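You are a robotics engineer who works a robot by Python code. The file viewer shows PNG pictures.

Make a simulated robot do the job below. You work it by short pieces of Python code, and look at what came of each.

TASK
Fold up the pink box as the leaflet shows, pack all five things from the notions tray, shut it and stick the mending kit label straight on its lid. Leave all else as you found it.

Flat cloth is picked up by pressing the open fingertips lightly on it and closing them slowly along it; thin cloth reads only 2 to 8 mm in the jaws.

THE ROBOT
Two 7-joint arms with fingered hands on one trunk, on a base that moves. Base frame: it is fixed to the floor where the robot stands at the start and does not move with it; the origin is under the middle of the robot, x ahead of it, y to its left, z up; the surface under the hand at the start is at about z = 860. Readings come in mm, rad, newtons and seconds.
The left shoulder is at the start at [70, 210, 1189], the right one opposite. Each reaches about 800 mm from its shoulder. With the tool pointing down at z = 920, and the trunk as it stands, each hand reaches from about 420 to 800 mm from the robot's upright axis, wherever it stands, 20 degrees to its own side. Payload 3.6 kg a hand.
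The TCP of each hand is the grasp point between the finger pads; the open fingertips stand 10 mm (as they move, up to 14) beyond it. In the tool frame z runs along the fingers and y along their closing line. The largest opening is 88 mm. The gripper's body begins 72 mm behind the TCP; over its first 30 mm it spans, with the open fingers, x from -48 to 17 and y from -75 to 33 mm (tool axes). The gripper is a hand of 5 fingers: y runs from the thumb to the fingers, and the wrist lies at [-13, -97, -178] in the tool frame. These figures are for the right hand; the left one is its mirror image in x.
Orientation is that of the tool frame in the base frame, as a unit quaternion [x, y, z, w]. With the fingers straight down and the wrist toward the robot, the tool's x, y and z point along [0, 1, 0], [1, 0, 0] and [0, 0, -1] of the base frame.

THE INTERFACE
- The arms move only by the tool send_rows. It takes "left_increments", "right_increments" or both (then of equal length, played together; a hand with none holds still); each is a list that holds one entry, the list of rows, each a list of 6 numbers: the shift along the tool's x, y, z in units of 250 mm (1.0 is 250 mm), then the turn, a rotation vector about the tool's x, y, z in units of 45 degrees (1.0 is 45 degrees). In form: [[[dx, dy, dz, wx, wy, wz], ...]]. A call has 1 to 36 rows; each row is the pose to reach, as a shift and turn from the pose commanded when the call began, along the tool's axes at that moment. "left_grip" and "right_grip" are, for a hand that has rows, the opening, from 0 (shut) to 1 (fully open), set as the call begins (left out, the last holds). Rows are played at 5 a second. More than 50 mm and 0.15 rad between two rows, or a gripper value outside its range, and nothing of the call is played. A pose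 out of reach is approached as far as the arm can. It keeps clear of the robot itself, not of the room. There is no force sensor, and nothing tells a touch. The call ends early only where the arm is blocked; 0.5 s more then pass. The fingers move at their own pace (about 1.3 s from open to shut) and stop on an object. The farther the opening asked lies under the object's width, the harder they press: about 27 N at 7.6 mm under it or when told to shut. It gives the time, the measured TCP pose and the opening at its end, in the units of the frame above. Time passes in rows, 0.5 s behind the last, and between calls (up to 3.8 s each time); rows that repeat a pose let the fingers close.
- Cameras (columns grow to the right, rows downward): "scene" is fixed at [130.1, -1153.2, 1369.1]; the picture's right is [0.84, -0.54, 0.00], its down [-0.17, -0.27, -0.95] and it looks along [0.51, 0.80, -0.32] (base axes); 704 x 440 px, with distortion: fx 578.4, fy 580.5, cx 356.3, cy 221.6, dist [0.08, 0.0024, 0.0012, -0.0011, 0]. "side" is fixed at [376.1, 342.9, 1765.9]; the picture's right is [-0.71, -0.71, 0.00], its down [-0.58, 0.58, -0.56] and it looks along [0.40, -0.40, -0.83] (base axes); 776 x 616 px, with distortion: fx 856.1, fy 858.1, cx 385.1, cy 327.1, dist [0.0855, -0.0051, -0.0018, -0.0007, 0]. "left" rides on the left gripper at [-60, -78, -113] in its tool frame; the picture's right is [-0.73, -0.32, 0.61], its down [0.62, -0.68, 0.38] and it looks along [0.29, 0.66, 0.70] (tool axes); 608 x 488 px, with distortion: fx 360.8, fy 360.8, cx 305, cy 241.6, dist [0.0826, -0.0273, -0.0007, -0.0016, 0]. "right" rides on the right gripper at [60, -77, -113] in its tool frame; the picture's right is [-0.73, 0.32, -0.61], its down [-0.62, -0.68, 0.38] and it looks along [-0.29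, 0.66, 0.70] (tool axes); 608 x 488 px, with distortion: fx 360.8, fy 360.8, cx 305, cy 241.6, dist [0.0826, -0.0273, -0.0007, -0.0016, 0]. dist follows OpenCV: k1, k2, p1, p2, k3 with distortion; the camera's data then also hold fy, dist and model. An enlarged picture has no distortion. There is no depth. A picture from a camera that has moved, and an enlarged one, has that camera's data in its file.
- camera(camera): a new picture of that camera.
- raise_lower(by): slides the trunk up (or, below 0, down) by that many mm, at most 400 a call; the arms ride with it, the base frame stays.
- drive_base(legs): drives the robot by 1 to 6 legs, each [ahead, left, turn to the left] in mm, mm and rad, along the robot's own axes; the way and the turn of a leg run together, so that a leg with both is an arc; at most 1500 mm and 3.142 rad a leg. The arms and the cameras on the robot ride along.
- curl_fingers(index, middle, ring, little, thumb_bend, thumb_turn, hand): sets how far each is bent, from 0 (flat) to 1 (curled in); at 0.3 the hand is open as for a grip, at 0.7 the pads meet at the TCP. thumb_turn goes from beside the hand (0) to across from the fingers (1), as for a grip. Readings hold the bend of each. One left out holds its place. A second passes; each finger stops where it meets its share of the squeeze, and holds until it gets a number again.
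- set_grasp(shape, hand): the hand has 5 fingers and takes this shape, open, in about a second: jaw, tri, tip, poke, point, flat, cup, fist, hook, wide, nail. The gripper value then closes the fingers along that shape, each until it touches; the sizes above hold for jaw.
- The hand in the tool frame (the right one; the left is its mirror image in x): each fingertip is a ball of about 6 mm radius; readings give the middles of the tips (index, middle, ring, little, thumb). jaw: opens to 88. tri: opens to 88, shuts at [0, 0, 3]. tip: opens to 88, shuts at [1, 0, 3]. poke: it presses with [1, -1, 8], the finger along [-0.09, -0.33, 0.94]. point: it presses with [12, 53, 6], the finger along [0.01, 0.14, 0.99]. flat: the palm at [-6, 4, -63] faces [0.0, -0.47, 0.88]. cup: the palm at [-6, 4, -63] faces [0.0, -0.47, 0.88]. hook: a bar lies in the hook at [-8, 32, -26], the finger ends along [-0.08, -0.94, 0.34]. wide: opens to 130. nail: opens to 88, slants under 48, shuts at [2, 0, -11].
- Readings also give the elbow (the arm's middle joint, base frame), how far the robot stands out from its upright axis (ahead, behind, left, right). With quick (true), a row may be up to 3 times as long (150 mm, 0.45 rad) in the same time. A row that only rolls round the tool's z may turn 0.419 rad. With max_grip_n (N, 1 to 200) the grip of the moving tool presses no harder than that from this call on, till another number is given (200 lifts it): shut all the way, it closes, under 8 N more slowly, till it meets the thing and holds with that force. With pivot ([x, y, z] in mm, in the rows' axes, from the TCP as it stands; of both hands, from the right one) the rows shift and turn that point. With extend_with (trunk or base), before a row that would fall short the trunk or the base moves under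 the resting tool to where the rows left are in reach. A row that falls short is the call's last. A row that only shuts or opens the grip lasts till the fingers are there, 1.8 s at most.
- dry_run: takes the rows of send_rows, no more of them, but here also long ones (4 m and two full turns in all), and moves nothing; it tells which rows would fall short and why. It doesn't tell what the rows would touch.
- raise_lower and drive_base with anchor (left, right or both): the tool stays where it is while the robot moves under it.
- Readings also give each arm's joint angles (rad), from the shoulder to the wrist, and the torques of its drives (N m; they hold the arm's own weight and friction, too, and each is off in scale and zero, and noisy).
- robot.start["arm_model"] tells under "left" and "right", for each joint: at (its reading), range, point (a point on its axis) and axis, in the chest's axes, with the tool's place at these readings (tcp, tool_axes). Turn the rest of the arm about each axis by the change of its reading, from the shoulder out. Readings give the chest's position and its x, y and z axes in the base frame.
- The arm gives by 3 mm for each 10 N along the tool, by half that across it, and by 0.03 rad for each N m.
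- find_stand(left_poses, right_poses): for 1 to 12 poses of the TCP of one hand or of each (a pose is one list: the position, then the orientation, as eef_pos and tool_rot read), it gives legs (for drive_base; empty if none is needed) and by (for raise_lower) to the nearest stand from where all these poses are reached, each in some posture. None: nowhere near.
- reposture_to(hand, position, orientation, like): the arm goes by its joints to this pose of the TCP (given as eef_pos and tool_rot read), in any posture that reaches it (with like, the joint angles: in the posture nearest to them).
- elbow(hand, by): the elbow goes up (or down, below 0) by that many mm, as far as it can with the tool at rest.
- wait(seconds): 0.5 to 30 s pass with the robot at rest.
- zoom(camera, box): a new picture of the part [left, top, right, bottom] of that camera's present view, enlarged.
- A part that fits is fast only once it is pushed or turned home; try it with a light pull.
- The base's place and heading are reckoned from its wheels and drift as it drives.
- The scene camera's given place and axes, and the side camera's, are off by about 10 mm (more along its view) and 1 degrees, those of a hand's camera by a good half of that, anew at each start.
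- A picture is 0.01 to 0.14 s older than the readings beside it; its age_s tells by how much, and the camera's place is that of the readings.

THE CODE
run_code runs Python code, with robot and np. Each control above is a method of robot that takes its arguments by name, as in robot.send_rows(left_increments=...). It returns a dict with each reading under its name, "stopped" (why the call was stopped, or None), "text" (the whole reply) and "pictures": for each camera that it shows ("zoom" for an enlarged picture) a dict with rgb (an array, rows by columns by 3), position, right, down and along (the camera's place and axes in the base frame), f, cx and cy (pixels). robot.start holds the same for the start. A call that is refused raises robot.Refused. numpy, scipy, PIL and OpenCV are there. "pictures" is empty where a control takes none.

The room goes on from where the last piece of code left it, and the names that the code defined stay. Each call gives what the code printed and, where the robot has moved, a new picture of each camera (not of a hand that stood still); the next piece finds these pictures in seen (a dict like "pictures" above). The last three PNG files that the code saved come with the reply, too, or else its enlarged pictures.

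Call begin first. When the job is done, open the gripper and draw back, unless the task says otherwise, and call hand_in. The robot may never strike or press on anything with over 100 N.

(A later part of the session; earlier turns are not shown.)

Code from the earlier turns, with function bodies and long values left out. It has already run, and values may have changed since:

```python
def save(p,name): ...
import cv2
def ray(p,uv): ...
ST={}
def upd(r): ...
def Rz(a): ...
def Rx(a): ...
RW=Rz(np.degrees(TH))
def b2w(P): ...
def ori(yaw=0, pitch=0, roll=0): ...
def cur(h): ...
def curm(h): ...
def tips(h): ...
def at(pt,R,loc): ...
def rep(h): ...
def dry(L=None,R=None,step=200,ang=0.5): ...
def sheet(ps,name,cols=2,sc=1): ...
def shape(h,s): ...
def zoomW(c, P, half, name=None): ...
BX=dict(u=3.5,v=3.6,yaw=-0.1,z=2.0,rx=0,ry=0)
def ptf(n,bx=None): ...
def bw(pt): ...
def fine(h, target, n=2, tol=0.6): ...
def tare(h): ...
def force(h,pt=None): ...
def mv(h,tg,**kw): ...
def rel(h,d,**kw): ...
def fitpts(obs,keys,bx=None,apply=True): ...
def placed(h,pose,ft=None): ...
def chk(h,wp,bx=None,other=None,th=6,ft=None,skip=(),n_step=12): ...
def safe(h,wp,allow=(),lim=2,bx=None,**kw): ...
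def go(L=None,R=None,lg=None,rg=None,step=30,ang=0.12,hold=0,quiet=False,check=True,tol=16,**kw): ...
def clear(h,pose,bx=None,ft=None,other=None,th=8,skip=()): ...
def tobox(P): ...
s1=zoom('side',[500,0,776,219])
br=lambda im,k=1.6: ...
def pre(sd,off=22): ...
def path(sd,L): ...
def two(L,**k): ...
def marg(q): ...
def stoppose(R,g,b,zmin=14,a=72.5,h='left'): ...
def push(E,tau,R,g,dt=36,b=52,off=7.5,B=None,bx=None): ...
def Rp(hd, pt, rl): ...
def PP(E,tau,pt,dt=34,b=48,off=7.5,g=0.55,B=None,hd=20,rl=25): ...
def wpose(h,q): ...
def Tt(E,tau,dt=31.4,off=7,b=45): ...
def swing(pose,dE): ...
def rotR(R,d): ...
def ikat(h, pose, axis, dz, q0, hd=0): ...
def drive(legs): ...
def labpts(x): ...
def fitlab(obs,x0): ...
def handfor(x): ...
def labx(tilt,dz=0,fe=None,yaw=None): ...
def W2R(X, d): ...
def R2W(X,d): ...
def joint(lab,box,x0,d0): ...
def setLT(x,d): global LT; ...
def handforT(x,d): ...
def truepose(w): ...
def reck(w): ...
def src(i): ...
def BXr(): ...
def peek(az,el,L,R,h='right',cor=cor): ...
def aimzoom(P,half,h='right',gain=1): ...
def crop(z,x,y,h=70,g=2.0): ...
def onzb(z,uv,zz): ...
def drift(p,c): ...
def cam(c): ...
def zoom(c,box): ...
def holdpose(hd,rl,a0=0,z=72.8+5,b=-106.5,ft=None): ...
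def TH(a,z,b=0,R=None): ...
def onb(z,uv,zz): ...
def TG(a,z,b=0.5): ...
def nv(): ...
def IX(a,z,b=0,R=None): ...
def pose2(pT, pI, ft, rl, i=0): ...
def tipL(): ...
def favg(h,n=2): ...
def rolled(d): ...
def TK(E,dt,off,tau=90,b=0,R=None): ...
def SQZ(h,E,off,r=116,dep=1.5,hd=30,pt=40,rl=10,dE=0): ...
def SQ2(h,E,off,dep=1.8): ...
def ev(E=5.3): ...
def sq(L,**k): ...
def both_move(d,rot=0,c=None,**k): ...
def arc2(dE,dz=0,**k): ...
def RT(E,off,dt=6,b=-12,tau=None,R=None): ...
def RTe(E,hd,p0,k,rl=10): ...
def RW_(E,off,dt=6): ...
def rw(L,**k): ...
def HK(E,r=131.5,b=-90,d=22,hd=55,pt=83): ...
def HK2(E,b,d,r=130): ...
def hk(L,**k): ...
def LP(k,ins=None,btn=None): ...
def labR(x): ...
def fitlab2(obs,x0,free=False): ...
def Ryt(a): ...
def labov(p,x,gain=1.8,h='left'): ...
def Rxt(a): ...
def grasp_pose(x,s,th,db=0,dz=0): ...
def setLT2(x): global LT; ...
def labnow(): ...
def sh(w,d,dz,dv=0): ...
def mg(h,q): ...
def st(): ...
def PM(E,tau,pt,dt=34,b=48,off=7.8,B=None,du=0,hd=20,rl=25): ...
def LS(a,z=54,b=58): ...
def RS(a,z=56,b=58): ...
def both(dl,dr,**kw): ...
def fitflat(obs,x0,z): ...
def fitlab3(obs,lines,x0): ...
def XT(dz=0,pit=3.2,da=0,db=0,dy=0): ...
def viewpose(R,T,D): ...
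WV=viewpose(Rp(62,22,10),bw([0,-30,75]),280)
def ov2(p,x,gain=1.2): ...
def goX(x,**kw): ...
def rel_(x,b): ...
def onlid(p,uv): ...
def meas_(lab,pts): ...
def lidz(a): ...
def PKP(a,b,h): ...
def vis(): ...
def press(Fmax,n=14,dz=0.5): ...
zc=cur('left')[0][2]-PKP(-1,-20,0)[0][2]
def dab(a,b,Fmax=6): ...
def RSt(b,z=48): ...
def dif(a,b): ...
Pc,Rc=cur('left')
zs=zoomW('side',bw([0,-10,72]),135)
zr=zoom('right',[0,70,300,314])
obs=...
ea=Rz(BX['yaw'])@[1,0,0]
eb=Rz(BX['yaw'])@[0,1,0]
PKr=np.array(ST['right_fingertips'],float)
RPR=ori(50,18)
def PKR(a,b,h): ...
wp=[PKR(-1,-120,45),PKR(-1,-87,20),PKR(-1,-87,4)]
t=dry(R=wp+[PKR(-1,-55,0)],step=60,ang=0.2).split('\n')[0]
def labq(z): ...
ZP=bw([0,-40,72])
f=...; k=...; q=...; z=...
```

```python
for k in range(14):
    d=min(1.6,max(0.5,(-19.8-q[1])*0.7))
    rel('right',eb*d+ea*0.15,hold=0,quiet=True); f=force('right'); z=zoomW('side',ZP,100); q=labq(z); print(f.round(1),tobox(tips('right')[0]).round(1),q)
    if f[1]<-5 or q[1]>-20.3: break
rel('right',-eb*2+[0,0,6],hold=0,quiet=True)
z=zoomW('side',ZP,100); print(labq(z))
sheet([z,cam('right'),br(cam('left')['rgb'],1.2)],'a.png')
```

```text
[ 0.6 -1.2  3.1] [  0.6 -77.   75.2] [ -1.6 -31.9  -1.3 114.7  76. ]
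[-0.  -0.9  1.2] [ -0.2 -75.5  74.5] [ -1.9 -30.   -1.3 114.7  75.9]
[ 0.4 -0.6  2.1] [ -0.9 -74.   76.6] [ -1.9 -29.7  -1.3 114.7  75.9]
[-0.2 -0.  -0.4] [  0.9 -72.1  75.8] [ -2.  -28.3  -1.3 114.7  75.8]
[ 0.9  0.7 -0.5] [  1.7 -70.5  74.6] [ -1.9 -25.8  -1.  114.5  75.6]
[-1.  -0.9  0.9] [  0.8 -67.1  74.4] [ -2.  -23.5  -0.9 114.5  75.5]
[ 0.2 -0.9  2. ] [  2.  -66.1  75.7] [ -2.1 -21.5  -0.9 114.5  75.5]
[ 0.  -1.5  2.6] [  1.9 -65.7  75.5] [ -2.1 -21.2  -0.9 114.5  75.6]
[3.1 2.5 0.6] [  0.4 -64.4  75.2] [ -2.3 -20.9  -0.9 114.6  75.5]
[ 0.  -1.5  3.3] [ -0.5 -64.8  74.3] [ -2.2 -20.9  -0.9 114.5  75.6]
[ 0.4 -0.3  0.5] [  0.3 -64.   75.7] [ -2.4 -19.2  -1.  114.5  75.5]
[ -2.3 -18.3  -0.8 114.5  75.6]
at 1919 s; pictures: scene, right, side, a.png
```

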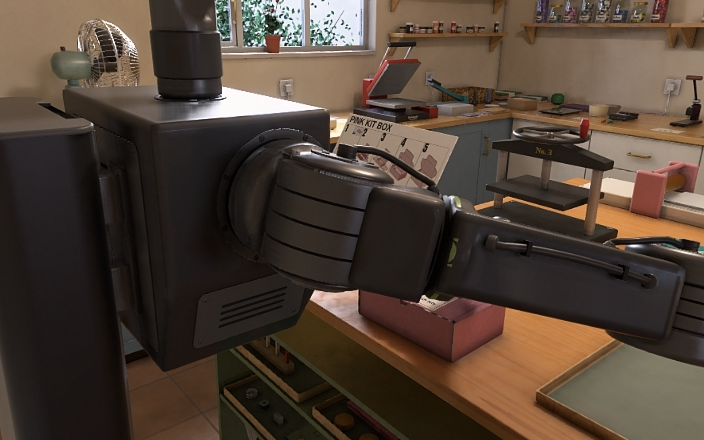

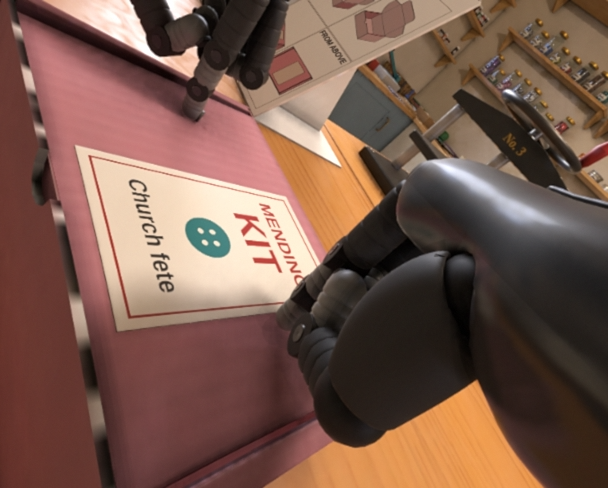

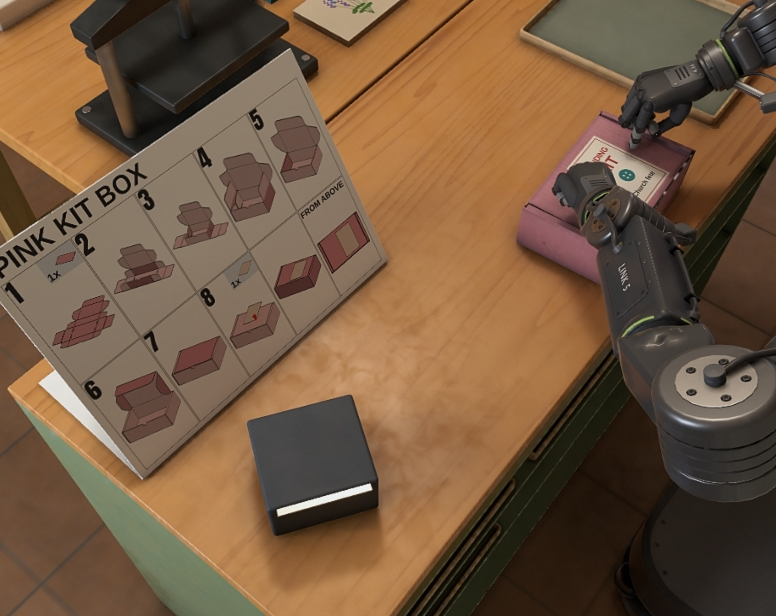

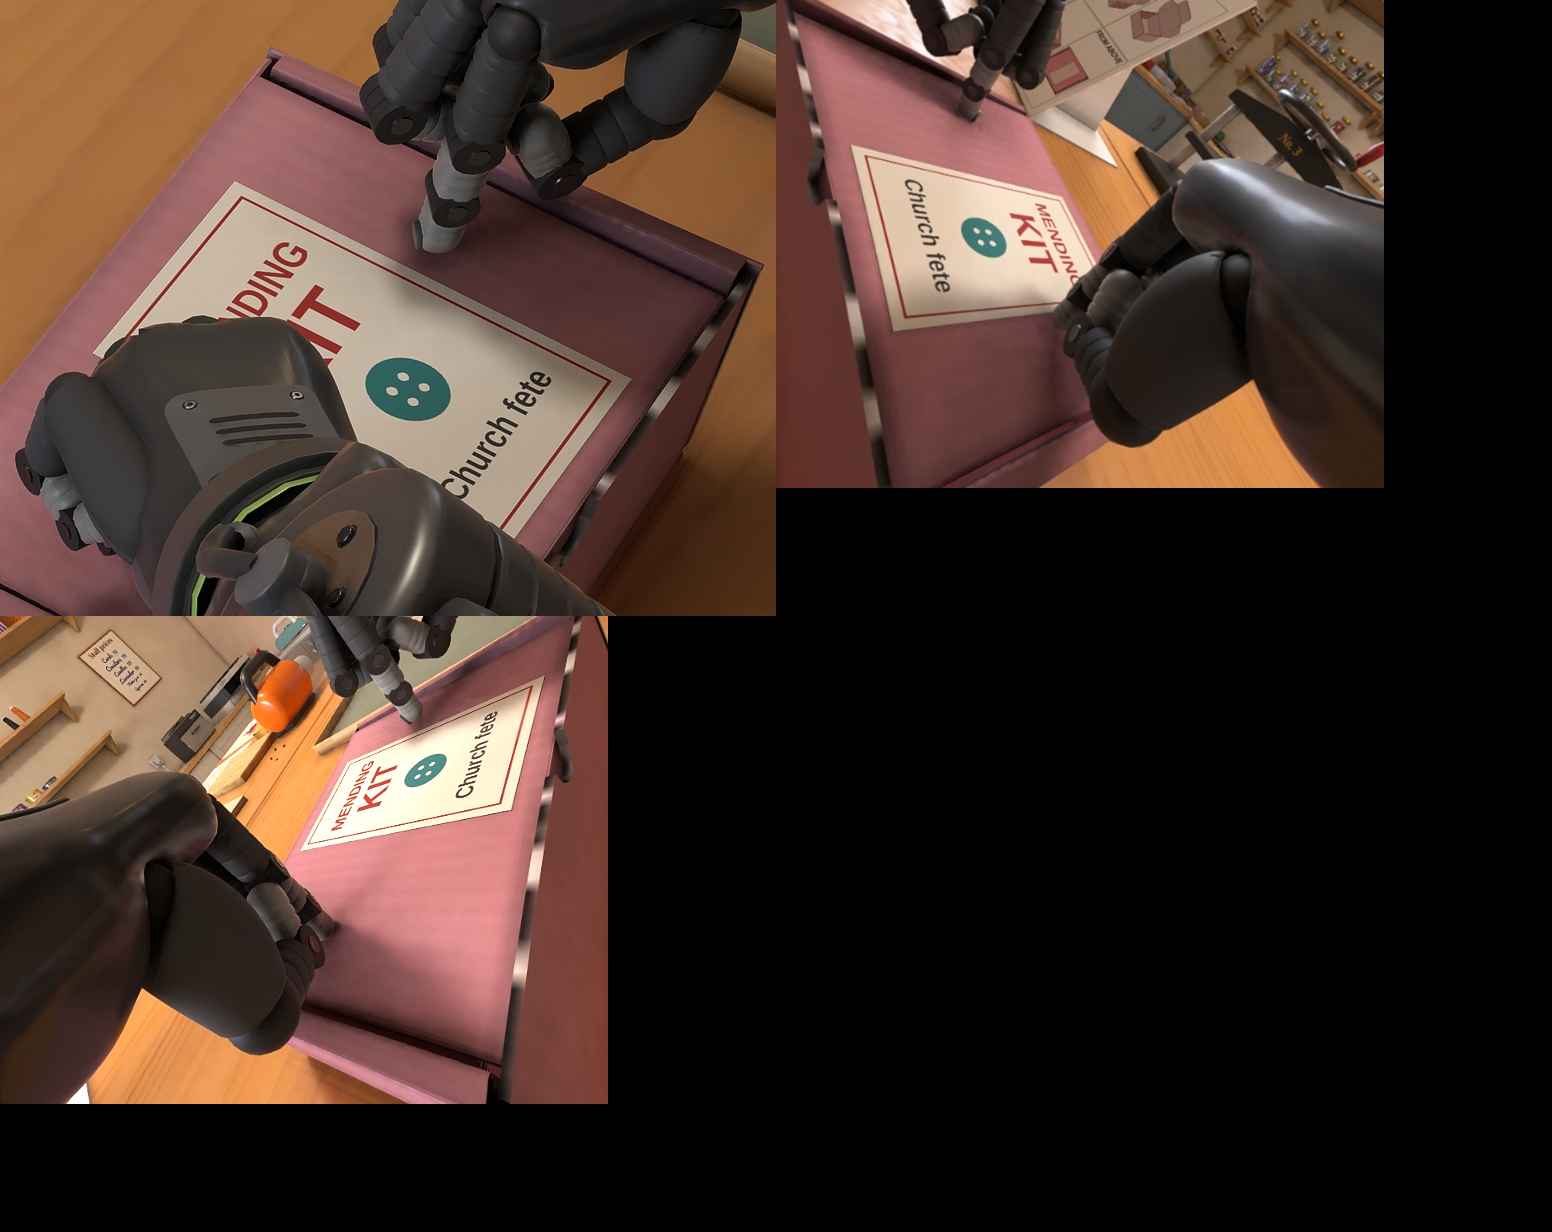

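```python
rel('left',[0,0,15],step=4,hold=0,quiet=True)
Pc,Rc=cur('left'); safe('left',[(Pc+[-15,60,25],Rc)],step=20,hold=0,quiet=True)
go(R=[PKR(-2,-60,8),PKR(-2,-19,8),PKR(-2,-19,1.5)],step=10,hold=1,quiet=True); tare('right')
for k in range(24):
    rel('right',[0,0,-0.5],hold=0,quiet=True); f=force('right')
    if f[2]>1: z=zoomW('side',ZP,100); print(f.round(1),tobox(tips('right')[0]).round(1),labq(z))
    if f[2]>8.5: break
upd(robot.wait(seconds=5.0)); z=zoomW('side',ZP,100); print(force('right').round(1),labq(z))
zcr=cur('right')[0][2]-PKR(-2,-19,0)[0][2]; print(zcr)
sheet([z,br(cam('left')['rgb'],1.2)],'a.png')
```

```text
[0.8 1.6 2.2] [ -3.  -19.8  75.9] [ -2.3 -18.1  -0.8 114.5  75.9]
[-0.6  0.1  3.7] [ -3.9 -21.   75.6] [ -2.3 -18.1  -0.8 114.5  76. ]
[ 1.2 -0.1  5.3] [ -3.9 -20.9  75.5] [ -2.4 -18.2  -0.8 114.6  75.8]
[2.1 0.7 5. ] [ -4.  -20.9  75.4] [ -2.4 -18.1  -0.8 114.6  75.7]
[0.7 2.3 5. ] [ -3.9 -20.8  75.5] [ -2.3 -18.1  -0.8 114.5  75.9]
[-0.   1.4  6.2] [ -3.  -19.3  73.4] [ -2.3 -18.2  -0.8 114.6  75.9]
[-0.9  1.8 10.3] [ -3.5 -20.3  75. ] [ -2.3 -18.1  -0.8 114.6  75.8]
[-1.8  0.4 10.4] [ -2.3 -18.1  -0.9 114.6  75.7]
-5.499999999999943
at 1934 s; pictures: scene, right, left, side, a.png
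```

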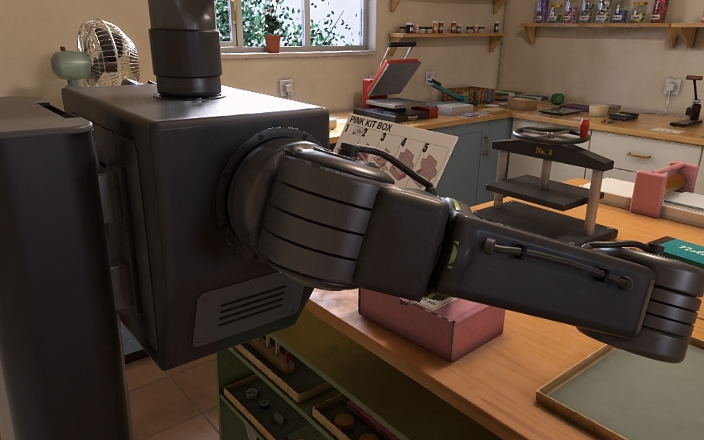

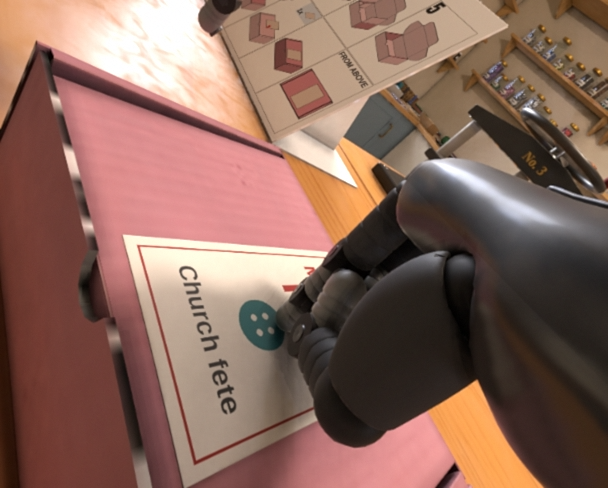

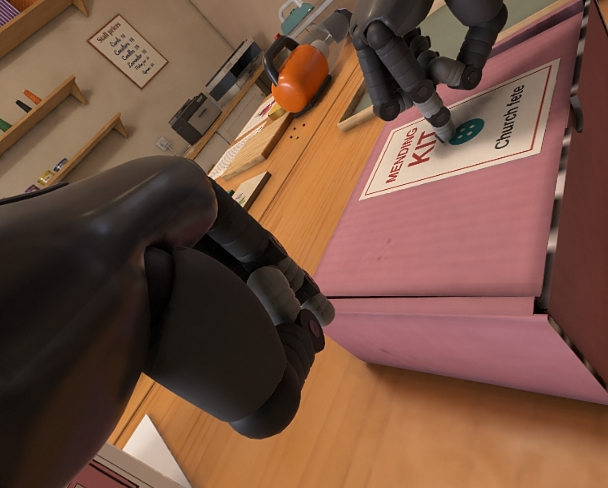

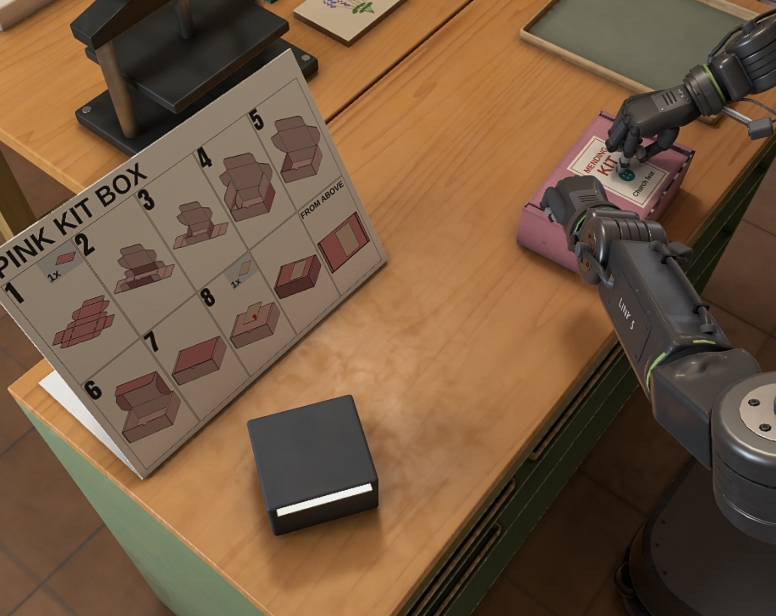

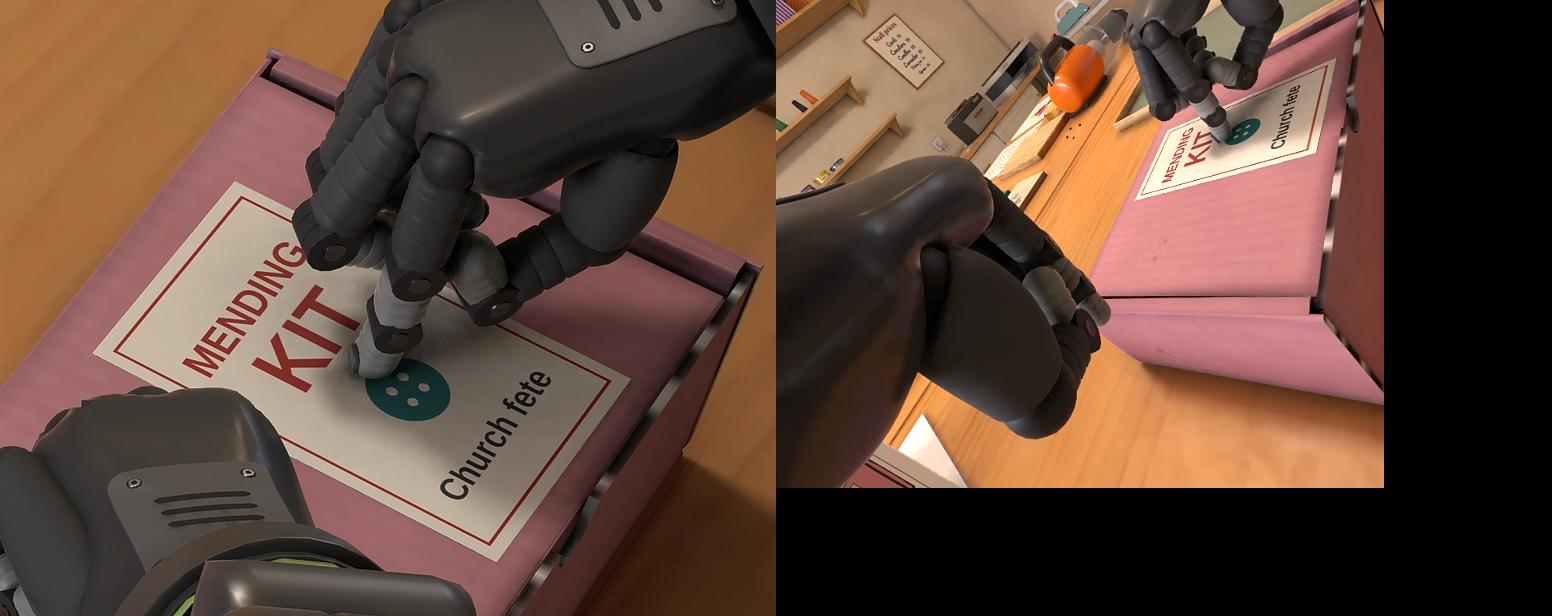

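```python
rel('right',[0,0,10],step=3,hold=0,quiet=True)
def dabR(a,b,Fmax=6):
    go(R=[PKR(a,b,zcr+11),PKR(a,b,zcr+6)],step=12,hold=1,quiet=True); tare('right')
    go(R=[PKR(a,b,zcr+3.5)],hold=0,quiet=True)
    for k in range(8):
        f=force('right')
        if f[2]>Fmax: break
        rel('right',[0,0,-0.6],hold=0,quiet=True)
    upd(robot.wait(seconds=1.5)); z=zoomW('side',ZP,100); print(a,b,k,force('right').round(1),tobox(tips('right')[0]).round(1),labq(z))
    go(R=[PKR(a,b,zcr+11)],step=4,hold=0,quiet=True); return z
print(clear('right',PKR(41,6,0),other=placed('left',curm('left')),th=20),clear('right',PKR(-45,6,0),other=placed('left',curm('left')),th=20))
pics=[dabR(a,b) for a,b in ((41,6),(-45,6),(-45,-43),(41,-43))]
sheet(pics,'a.png')
```

```text
['idx-B 19', 'idx-lid -0'] ['idx-lid -1', 'idx-tuck 17']
41 6 4 [1.5 2.  5.7] [39.4  5.8 76. ] [-20.5 -17.9  -0.6  78.   76. ]
-45 6 3 [-1.  -0.1  7.4] [-48.9   7.2  73.2] [  4.4 -18.1  -1.2 101.9  76.1]
-45 -43 3 [0.5 1.  6.7] [-46.5 -43.   73.7] [ -2.3 -18.2  -1.  114.8  75.7]
41 -43 5 [1.9 3.5 5.1] [ 38.6 -43.4  76.2] [ -2.3 -18.2  -0.6 114.6  75.5]
at 1964 s; pictures: scene, right, side, a.png
```

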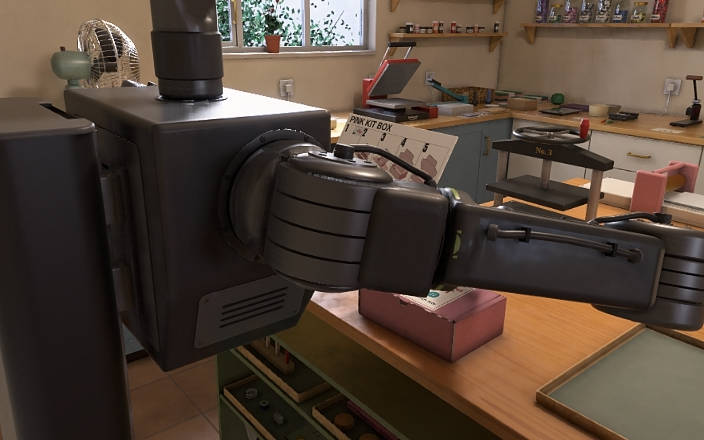

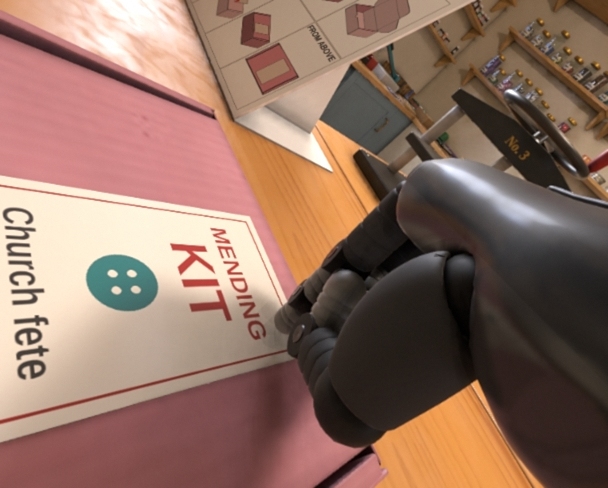

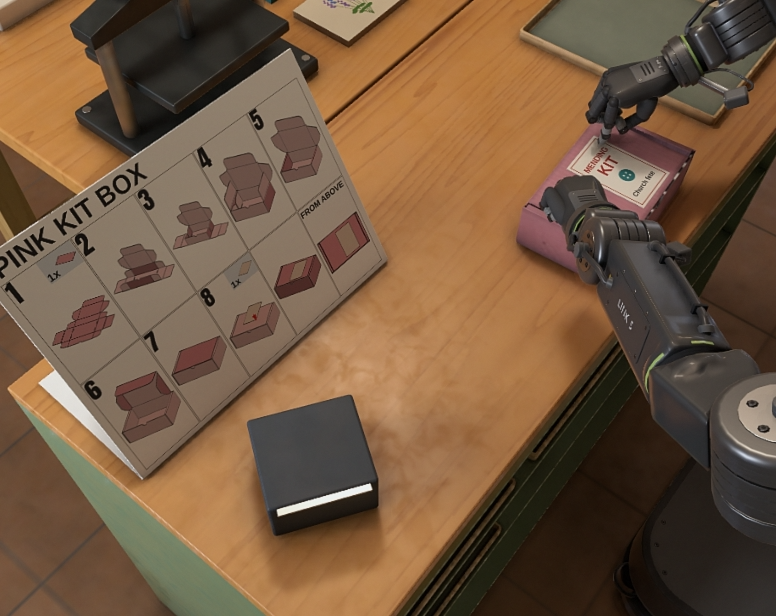

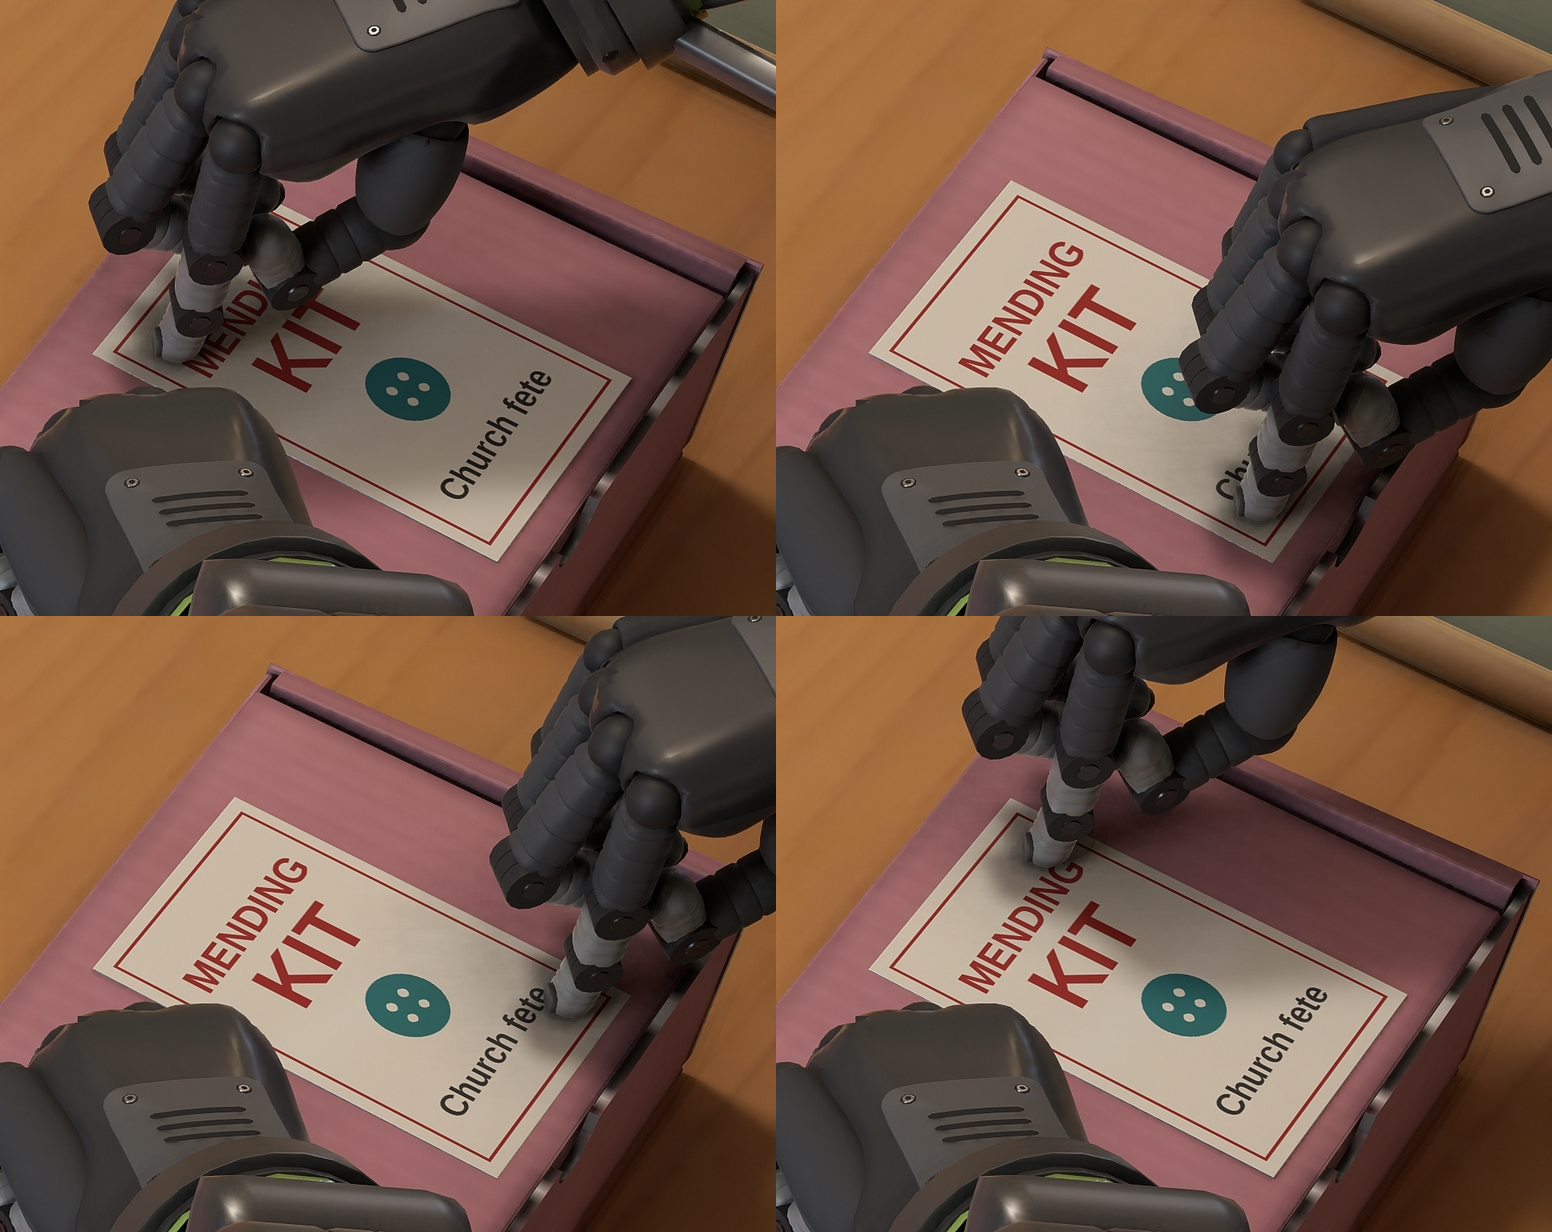

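```python
go(L=[PKP(5,75,25),PKP(5,75,zc+8)],step=15,hold=1,quiet=True); tare('left')
rel('left',[0,0,-3],hold=0,quiet=True)
for k in range(10):
    rel('left',[0,0,-0.7],hold=0,quiet=True); f=force('left')
    if f[2]>4: break
print(k,f.round(1))
go(R=[PKR(-2,-66,zcr+13),PKR(-2,-66,zcr+7)],step=10,hold=1,quiet=True); rel('right',[0,0,-1],hold=0,quiet=True); tare('right')
for k in range(10):
    rel('right',[0,0,-0.5],hold=0,quiet=True); f=favg('right')
    if f[2]>1.2: break
A=zoomW('side',ZP,100); q0_=labq(A); f0=favg('right',3); print(k,f0.round(1),tobox(tips('right')[0]).round(1),q0_)
for k in range(10):
    rel('right',eb*0.7,hold=0,quiet=True); f=favg('right',2); z=zoomW('side',ZP,100); q=labq(z); print(f.round(1),force('left').round(1),tobox(tips('right')[0]).round(1),q)
    if f[1]-f0[1]<-3.5 or q[1]-q0_[1]>0.7: break
rel('right',-eb*3,hold=0,quiet=True); rel('right',[0,0,8],hold=0,quiet=True)
sheet([z,dif(A,z)],'a.png')
```

```text
1 [-2.2  2.6  4.7]
3 [0.1 0.2 1.9] [  0.3 -63.6  75.4] [ -2.3 -18.4  -0.7 114.5  75.5]
[0.8 0.5 2.5] [-0.4  0.1  3.3] [ -1.1 -66.7  73.7] [ -2.2 -18.4  -0.7 114.5  75.5]
[1.9 0.7 2.6] [-1.3  1.3  5. ] [ -3.  -65.7  75.6] [ -2.2 -18.4  -0.7 114.5  75.5]
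[2.2 0.4 1.8] [ 1.7 -0.7  3.6] [ -3.3 -66.3  75.3] [ -2.3 -20.4  -0.7 114.5  71.5]
[ 1.3 -0.6  2.2] [ 0.2 -0.7  2.5] [ -5.  -65.7  73.1] [ -2.3 -18.4  -0.7 114.5  75.5]
[-0.1 -2.2  1.1] [-1.7  0.5  3.6] [ -1.5 -62.7  75.7] [ -2.1 -18.3  -0.7 114.5  75.4]
[ 0.6 -2.1  0.7] [-1.1  0.   3. ] [ -1.4 -62.5  75.7] [ -2.1 -18.2  -0.7 114.5  75.4]
[ 2.2 -1.6 -0.2] [-2.2  1.8  4. ] [ -2.9 -60.2  74.9] [ -2.  -17.   -0.9 114.5  75.5]
at 1985 s; pictures: scene, right, left, side, a.png
```

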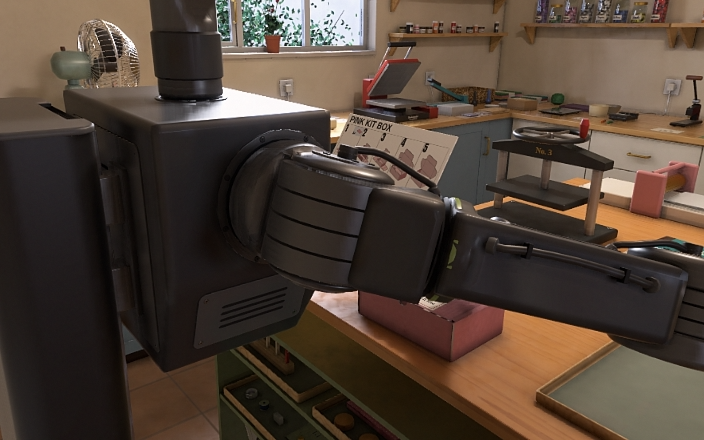

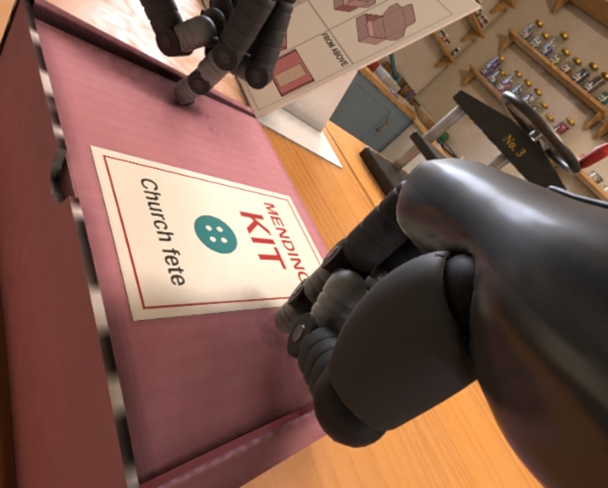

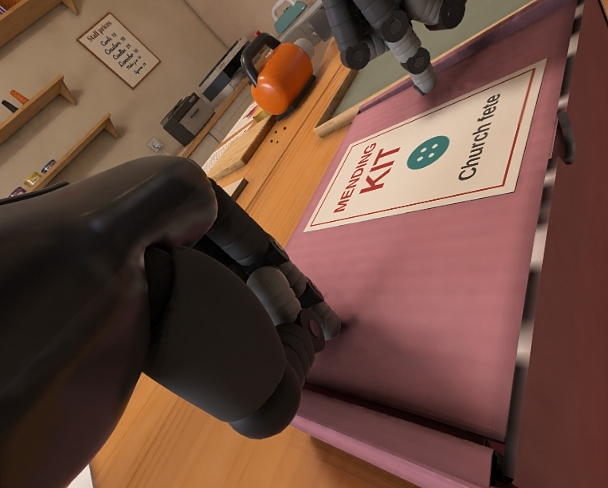

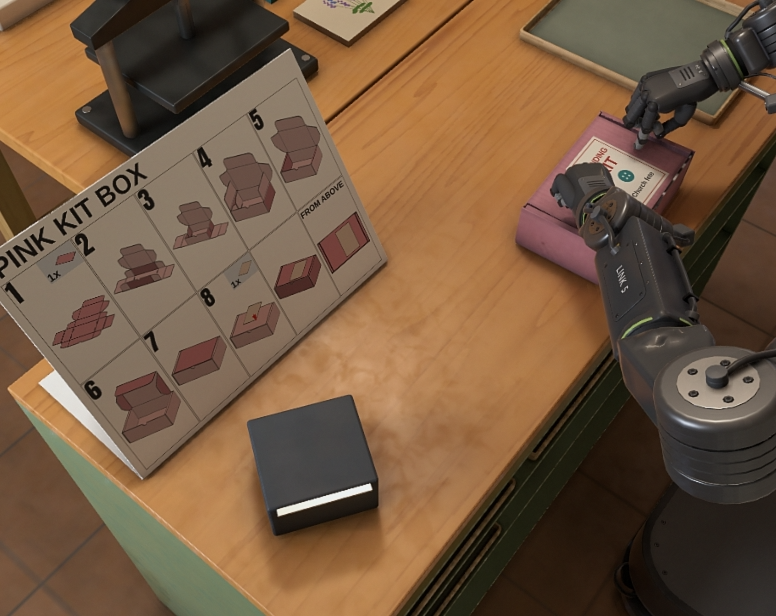

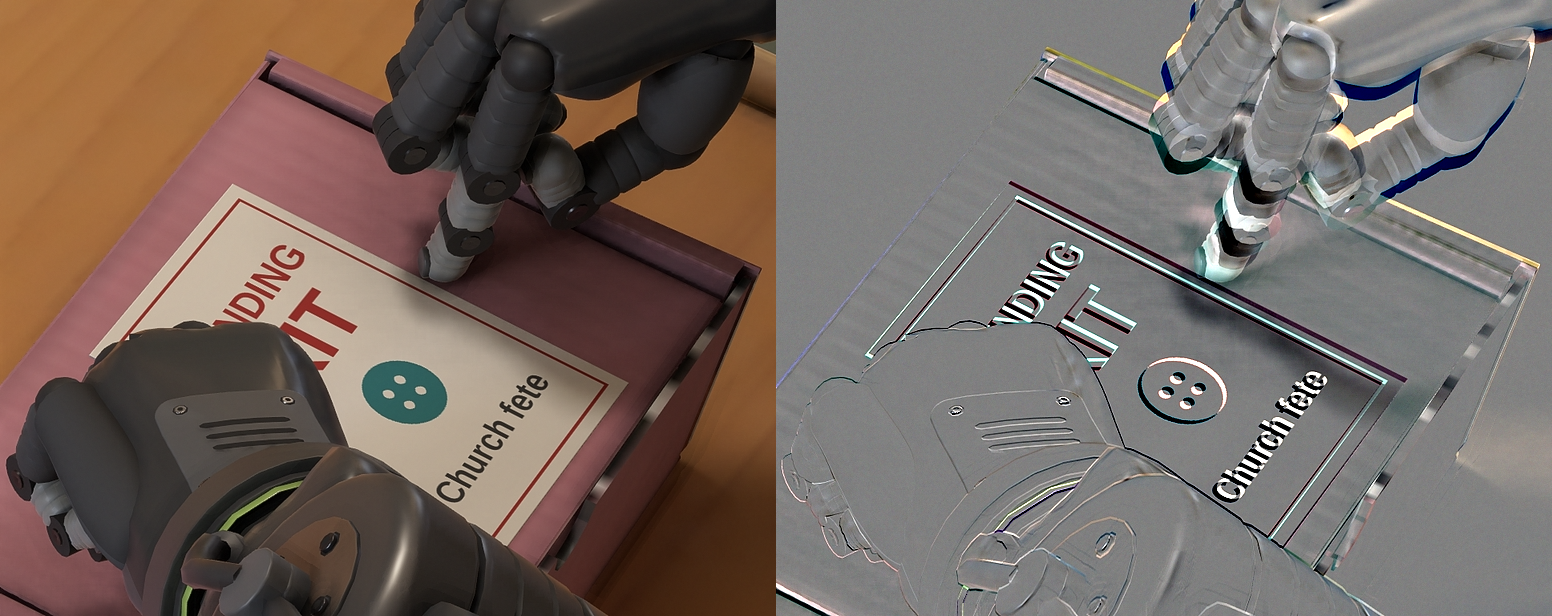

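```python
rel('left',[0,0,15],step=4,hold=0,quiet=True)
Pc,Rc=cur('left'); safe('left',[(Pc+[-20,70,35],Rc),(Pc+[-60,190,70],Rc)],step=20,hold=0,quiet=True)
go(R=[PKR(-2,-60,zcr+14)],step=5,quiet=True)
z=dabR(-2,-18,Fmax=8)
Pc,Rc=cur('right'); safe('right',[(Pc+[0,0,35],Rc),(Pc+[0,-110,60],Rc),WV],step=20,hold=1,quiet=True,lim=-1)
shape('right','jaw'); shape('left','jaw')
go(L=[cur('left')],R=[cur('right')],lg=1.0,rg=1.0,hold=3,quiet=True)
zs=zoomW('side',bw([0,0,60]),150); zr=zoom('right',[0,60,330,380]); zl=cam('left'); sc=zoomW('scene',bw([0,0,50]),150)
sheet([br(zs['rgb'],1.25),br(zr['rgb'],1.1),br(zl['rgb'],1.2),br(sc['rgb'],1.2)],'a.png')
```

```text
-2 -18 2 [ 0.7 -1.4  6.7] [ -3.  -17.7  73.7] [ -2.  -16.5  -1.1 114.7  75.8]
right jaw [0.34, 0.36, 0.38, 0.43, 0.38, 0.98] [[3.9, 43.2, 4.3], [-8.8, 43.6, 2.4], [-23.3, 41.5, 2.1], [-36.4, 37.9, -11.5], [0.1, -46.1, 2.1]] 76.8
left jaw [0.33, 0.32, 0.35, 0.41, 0.37, 0.99] [[-2.3, 45.7, 3.2], [9.8, 47.3, 4.4], [22.9, 44.9, 0.8], [37.6, 40.2, -12.5], [-0.1, -48.2, 1.7]] 79.8
at 2002 s; pictures: scene, right, left, side, a.png
```

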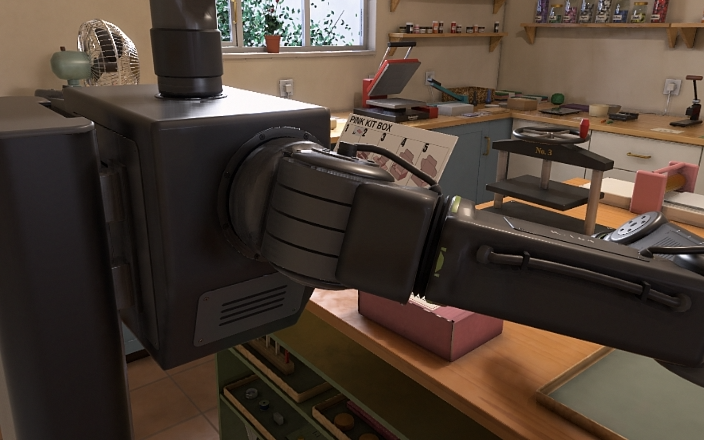

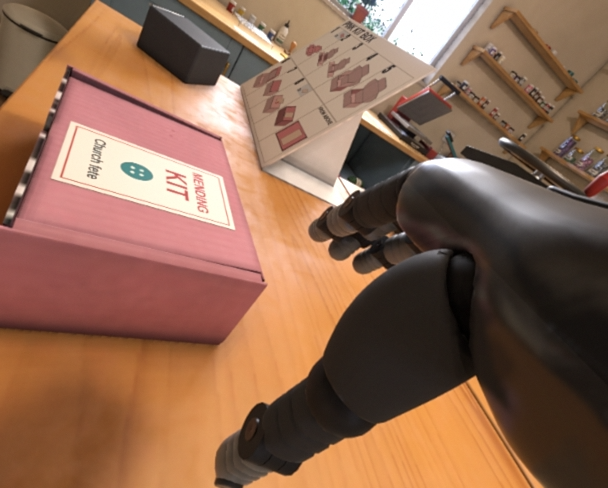

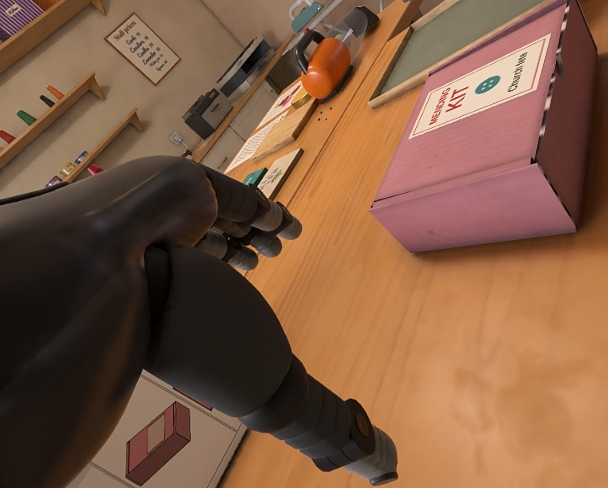

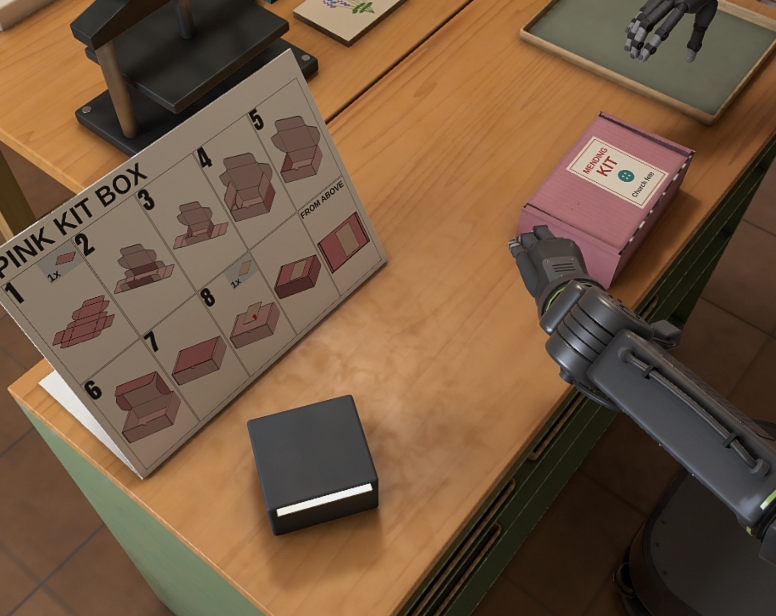

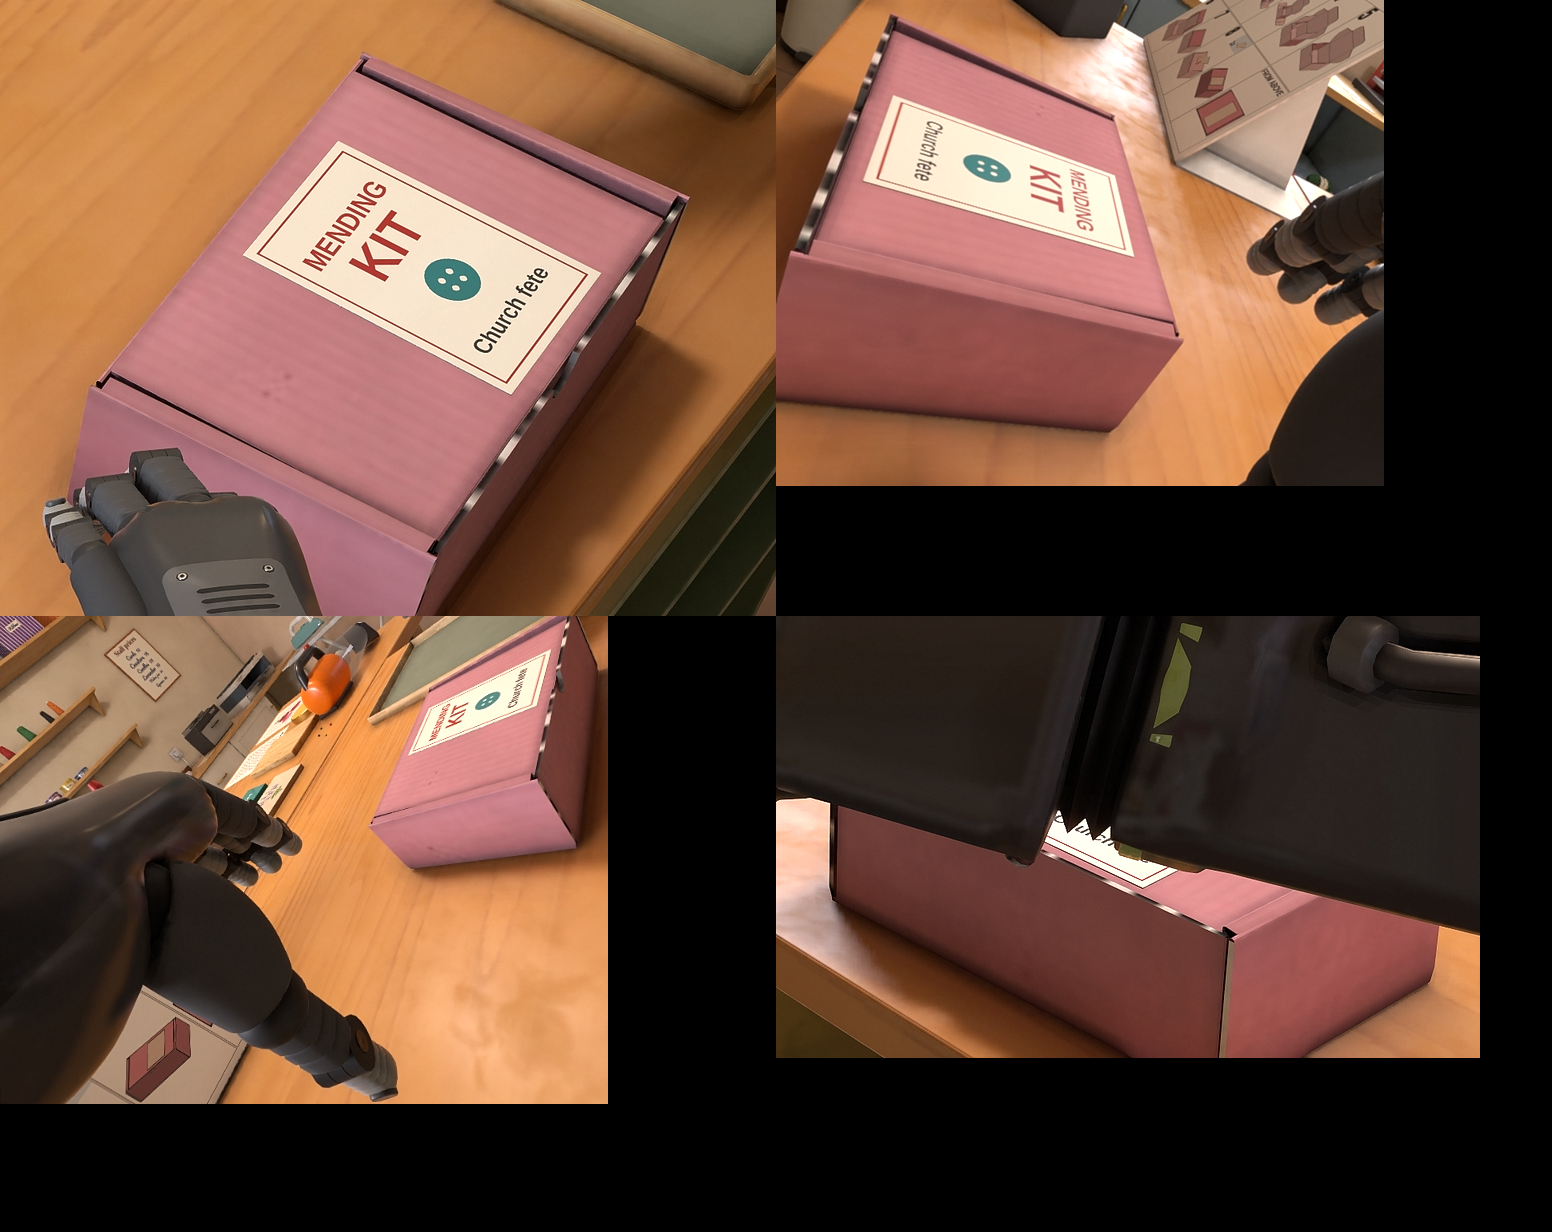

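```python
print('lid corners in label frame',meas_([(338,141),(243,255),(513,394),(601,270)],[(357,73),(108,372),(662,218),(440,537)]))
Pc,Rc=cur('left'); safe('left',[(Pc+[-60,60,60],Rc),(np.array([-230,300,240.]),ori(-30,25))],step=25,hold=1,quiet=True)
Pc,Rc=cur('right'); safe('right',[(Pc+[-20,-20,70],Rc),(np.array([-170,-380,260.]),ori(35,30))],step=25,hold=1,quiet=True)
upd(robot.wait(seconds=15.0))
s0=robot.start['pictures']['side']['rgb']; s1=cam('side')['rgb']; zs2=zoomW('side',bw([0,0,60]),150)
sheet([s0,s1,br(zs2['rgb'],1.25),dif(zs,zs2)],'a.png')
c0=robot.start['pictures']['scene']['rgb']; sheet([c0,cam('scene')['rgb']],'b.png')
rep('left'); rep('right')
```

```text
lid corners in label frame [[126.9000015258789, -77.5999984741211], [125.5999984741211, 119.4000015258789], [-7.599999904632568, -78.0999984741211], [-8.100000381469727, 113.30000305175781]]
right hand would fall short: row 12, 13 (row 12: joint 4 at its end (1 is at the shoulder); short by 4.0 mm and 0.017 rad; the last pose is in reach with the trunk moved by -50.0 mm; with extend_with the robot looks for a place from which the rows are in reach)
Traceback (most recent call last):
  File "code375", line 3, in <module>
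    Pc,Rc=cur('right'); safe('right',[(Pc+[-20,-20,70],Rc),(np.array([-170,-380,260.]),ori(35,30))],step=25,hold=1,quiet=True)
                        ~~~~^^^^^^^^^^^^^^^^^^^^^^^^^^^^^^^^^^^^^^^^^^^^^^^^^^^^^^^^^^^^^^^^^^^^^^^^^^^^^^^^^^^^^^^^^^^^^^^^^^
  File "code46", line 15, in safe
    return mv(h,wp,**kw)
  File "code17", line 11, in mv
    def mv(h,tg,**kw): return go(**{('L' if h=='left' else 'R'):tg},**kw)
                              ~~^^^^^^^^^^^^^^^^^^^^^^^^^^^^^^^^^^^^^^^^^
  File "code48", line 17, in go
    if 'every row is in reach' not in t: print(t.split('\n')[0]); raise RuntimeError('reach')
                                                                  ^^^^^^^^^^^^^^^^^^^^^^^^^^^
RuntimeError: reach
at 2007 s; pictures: scene, left, side
```

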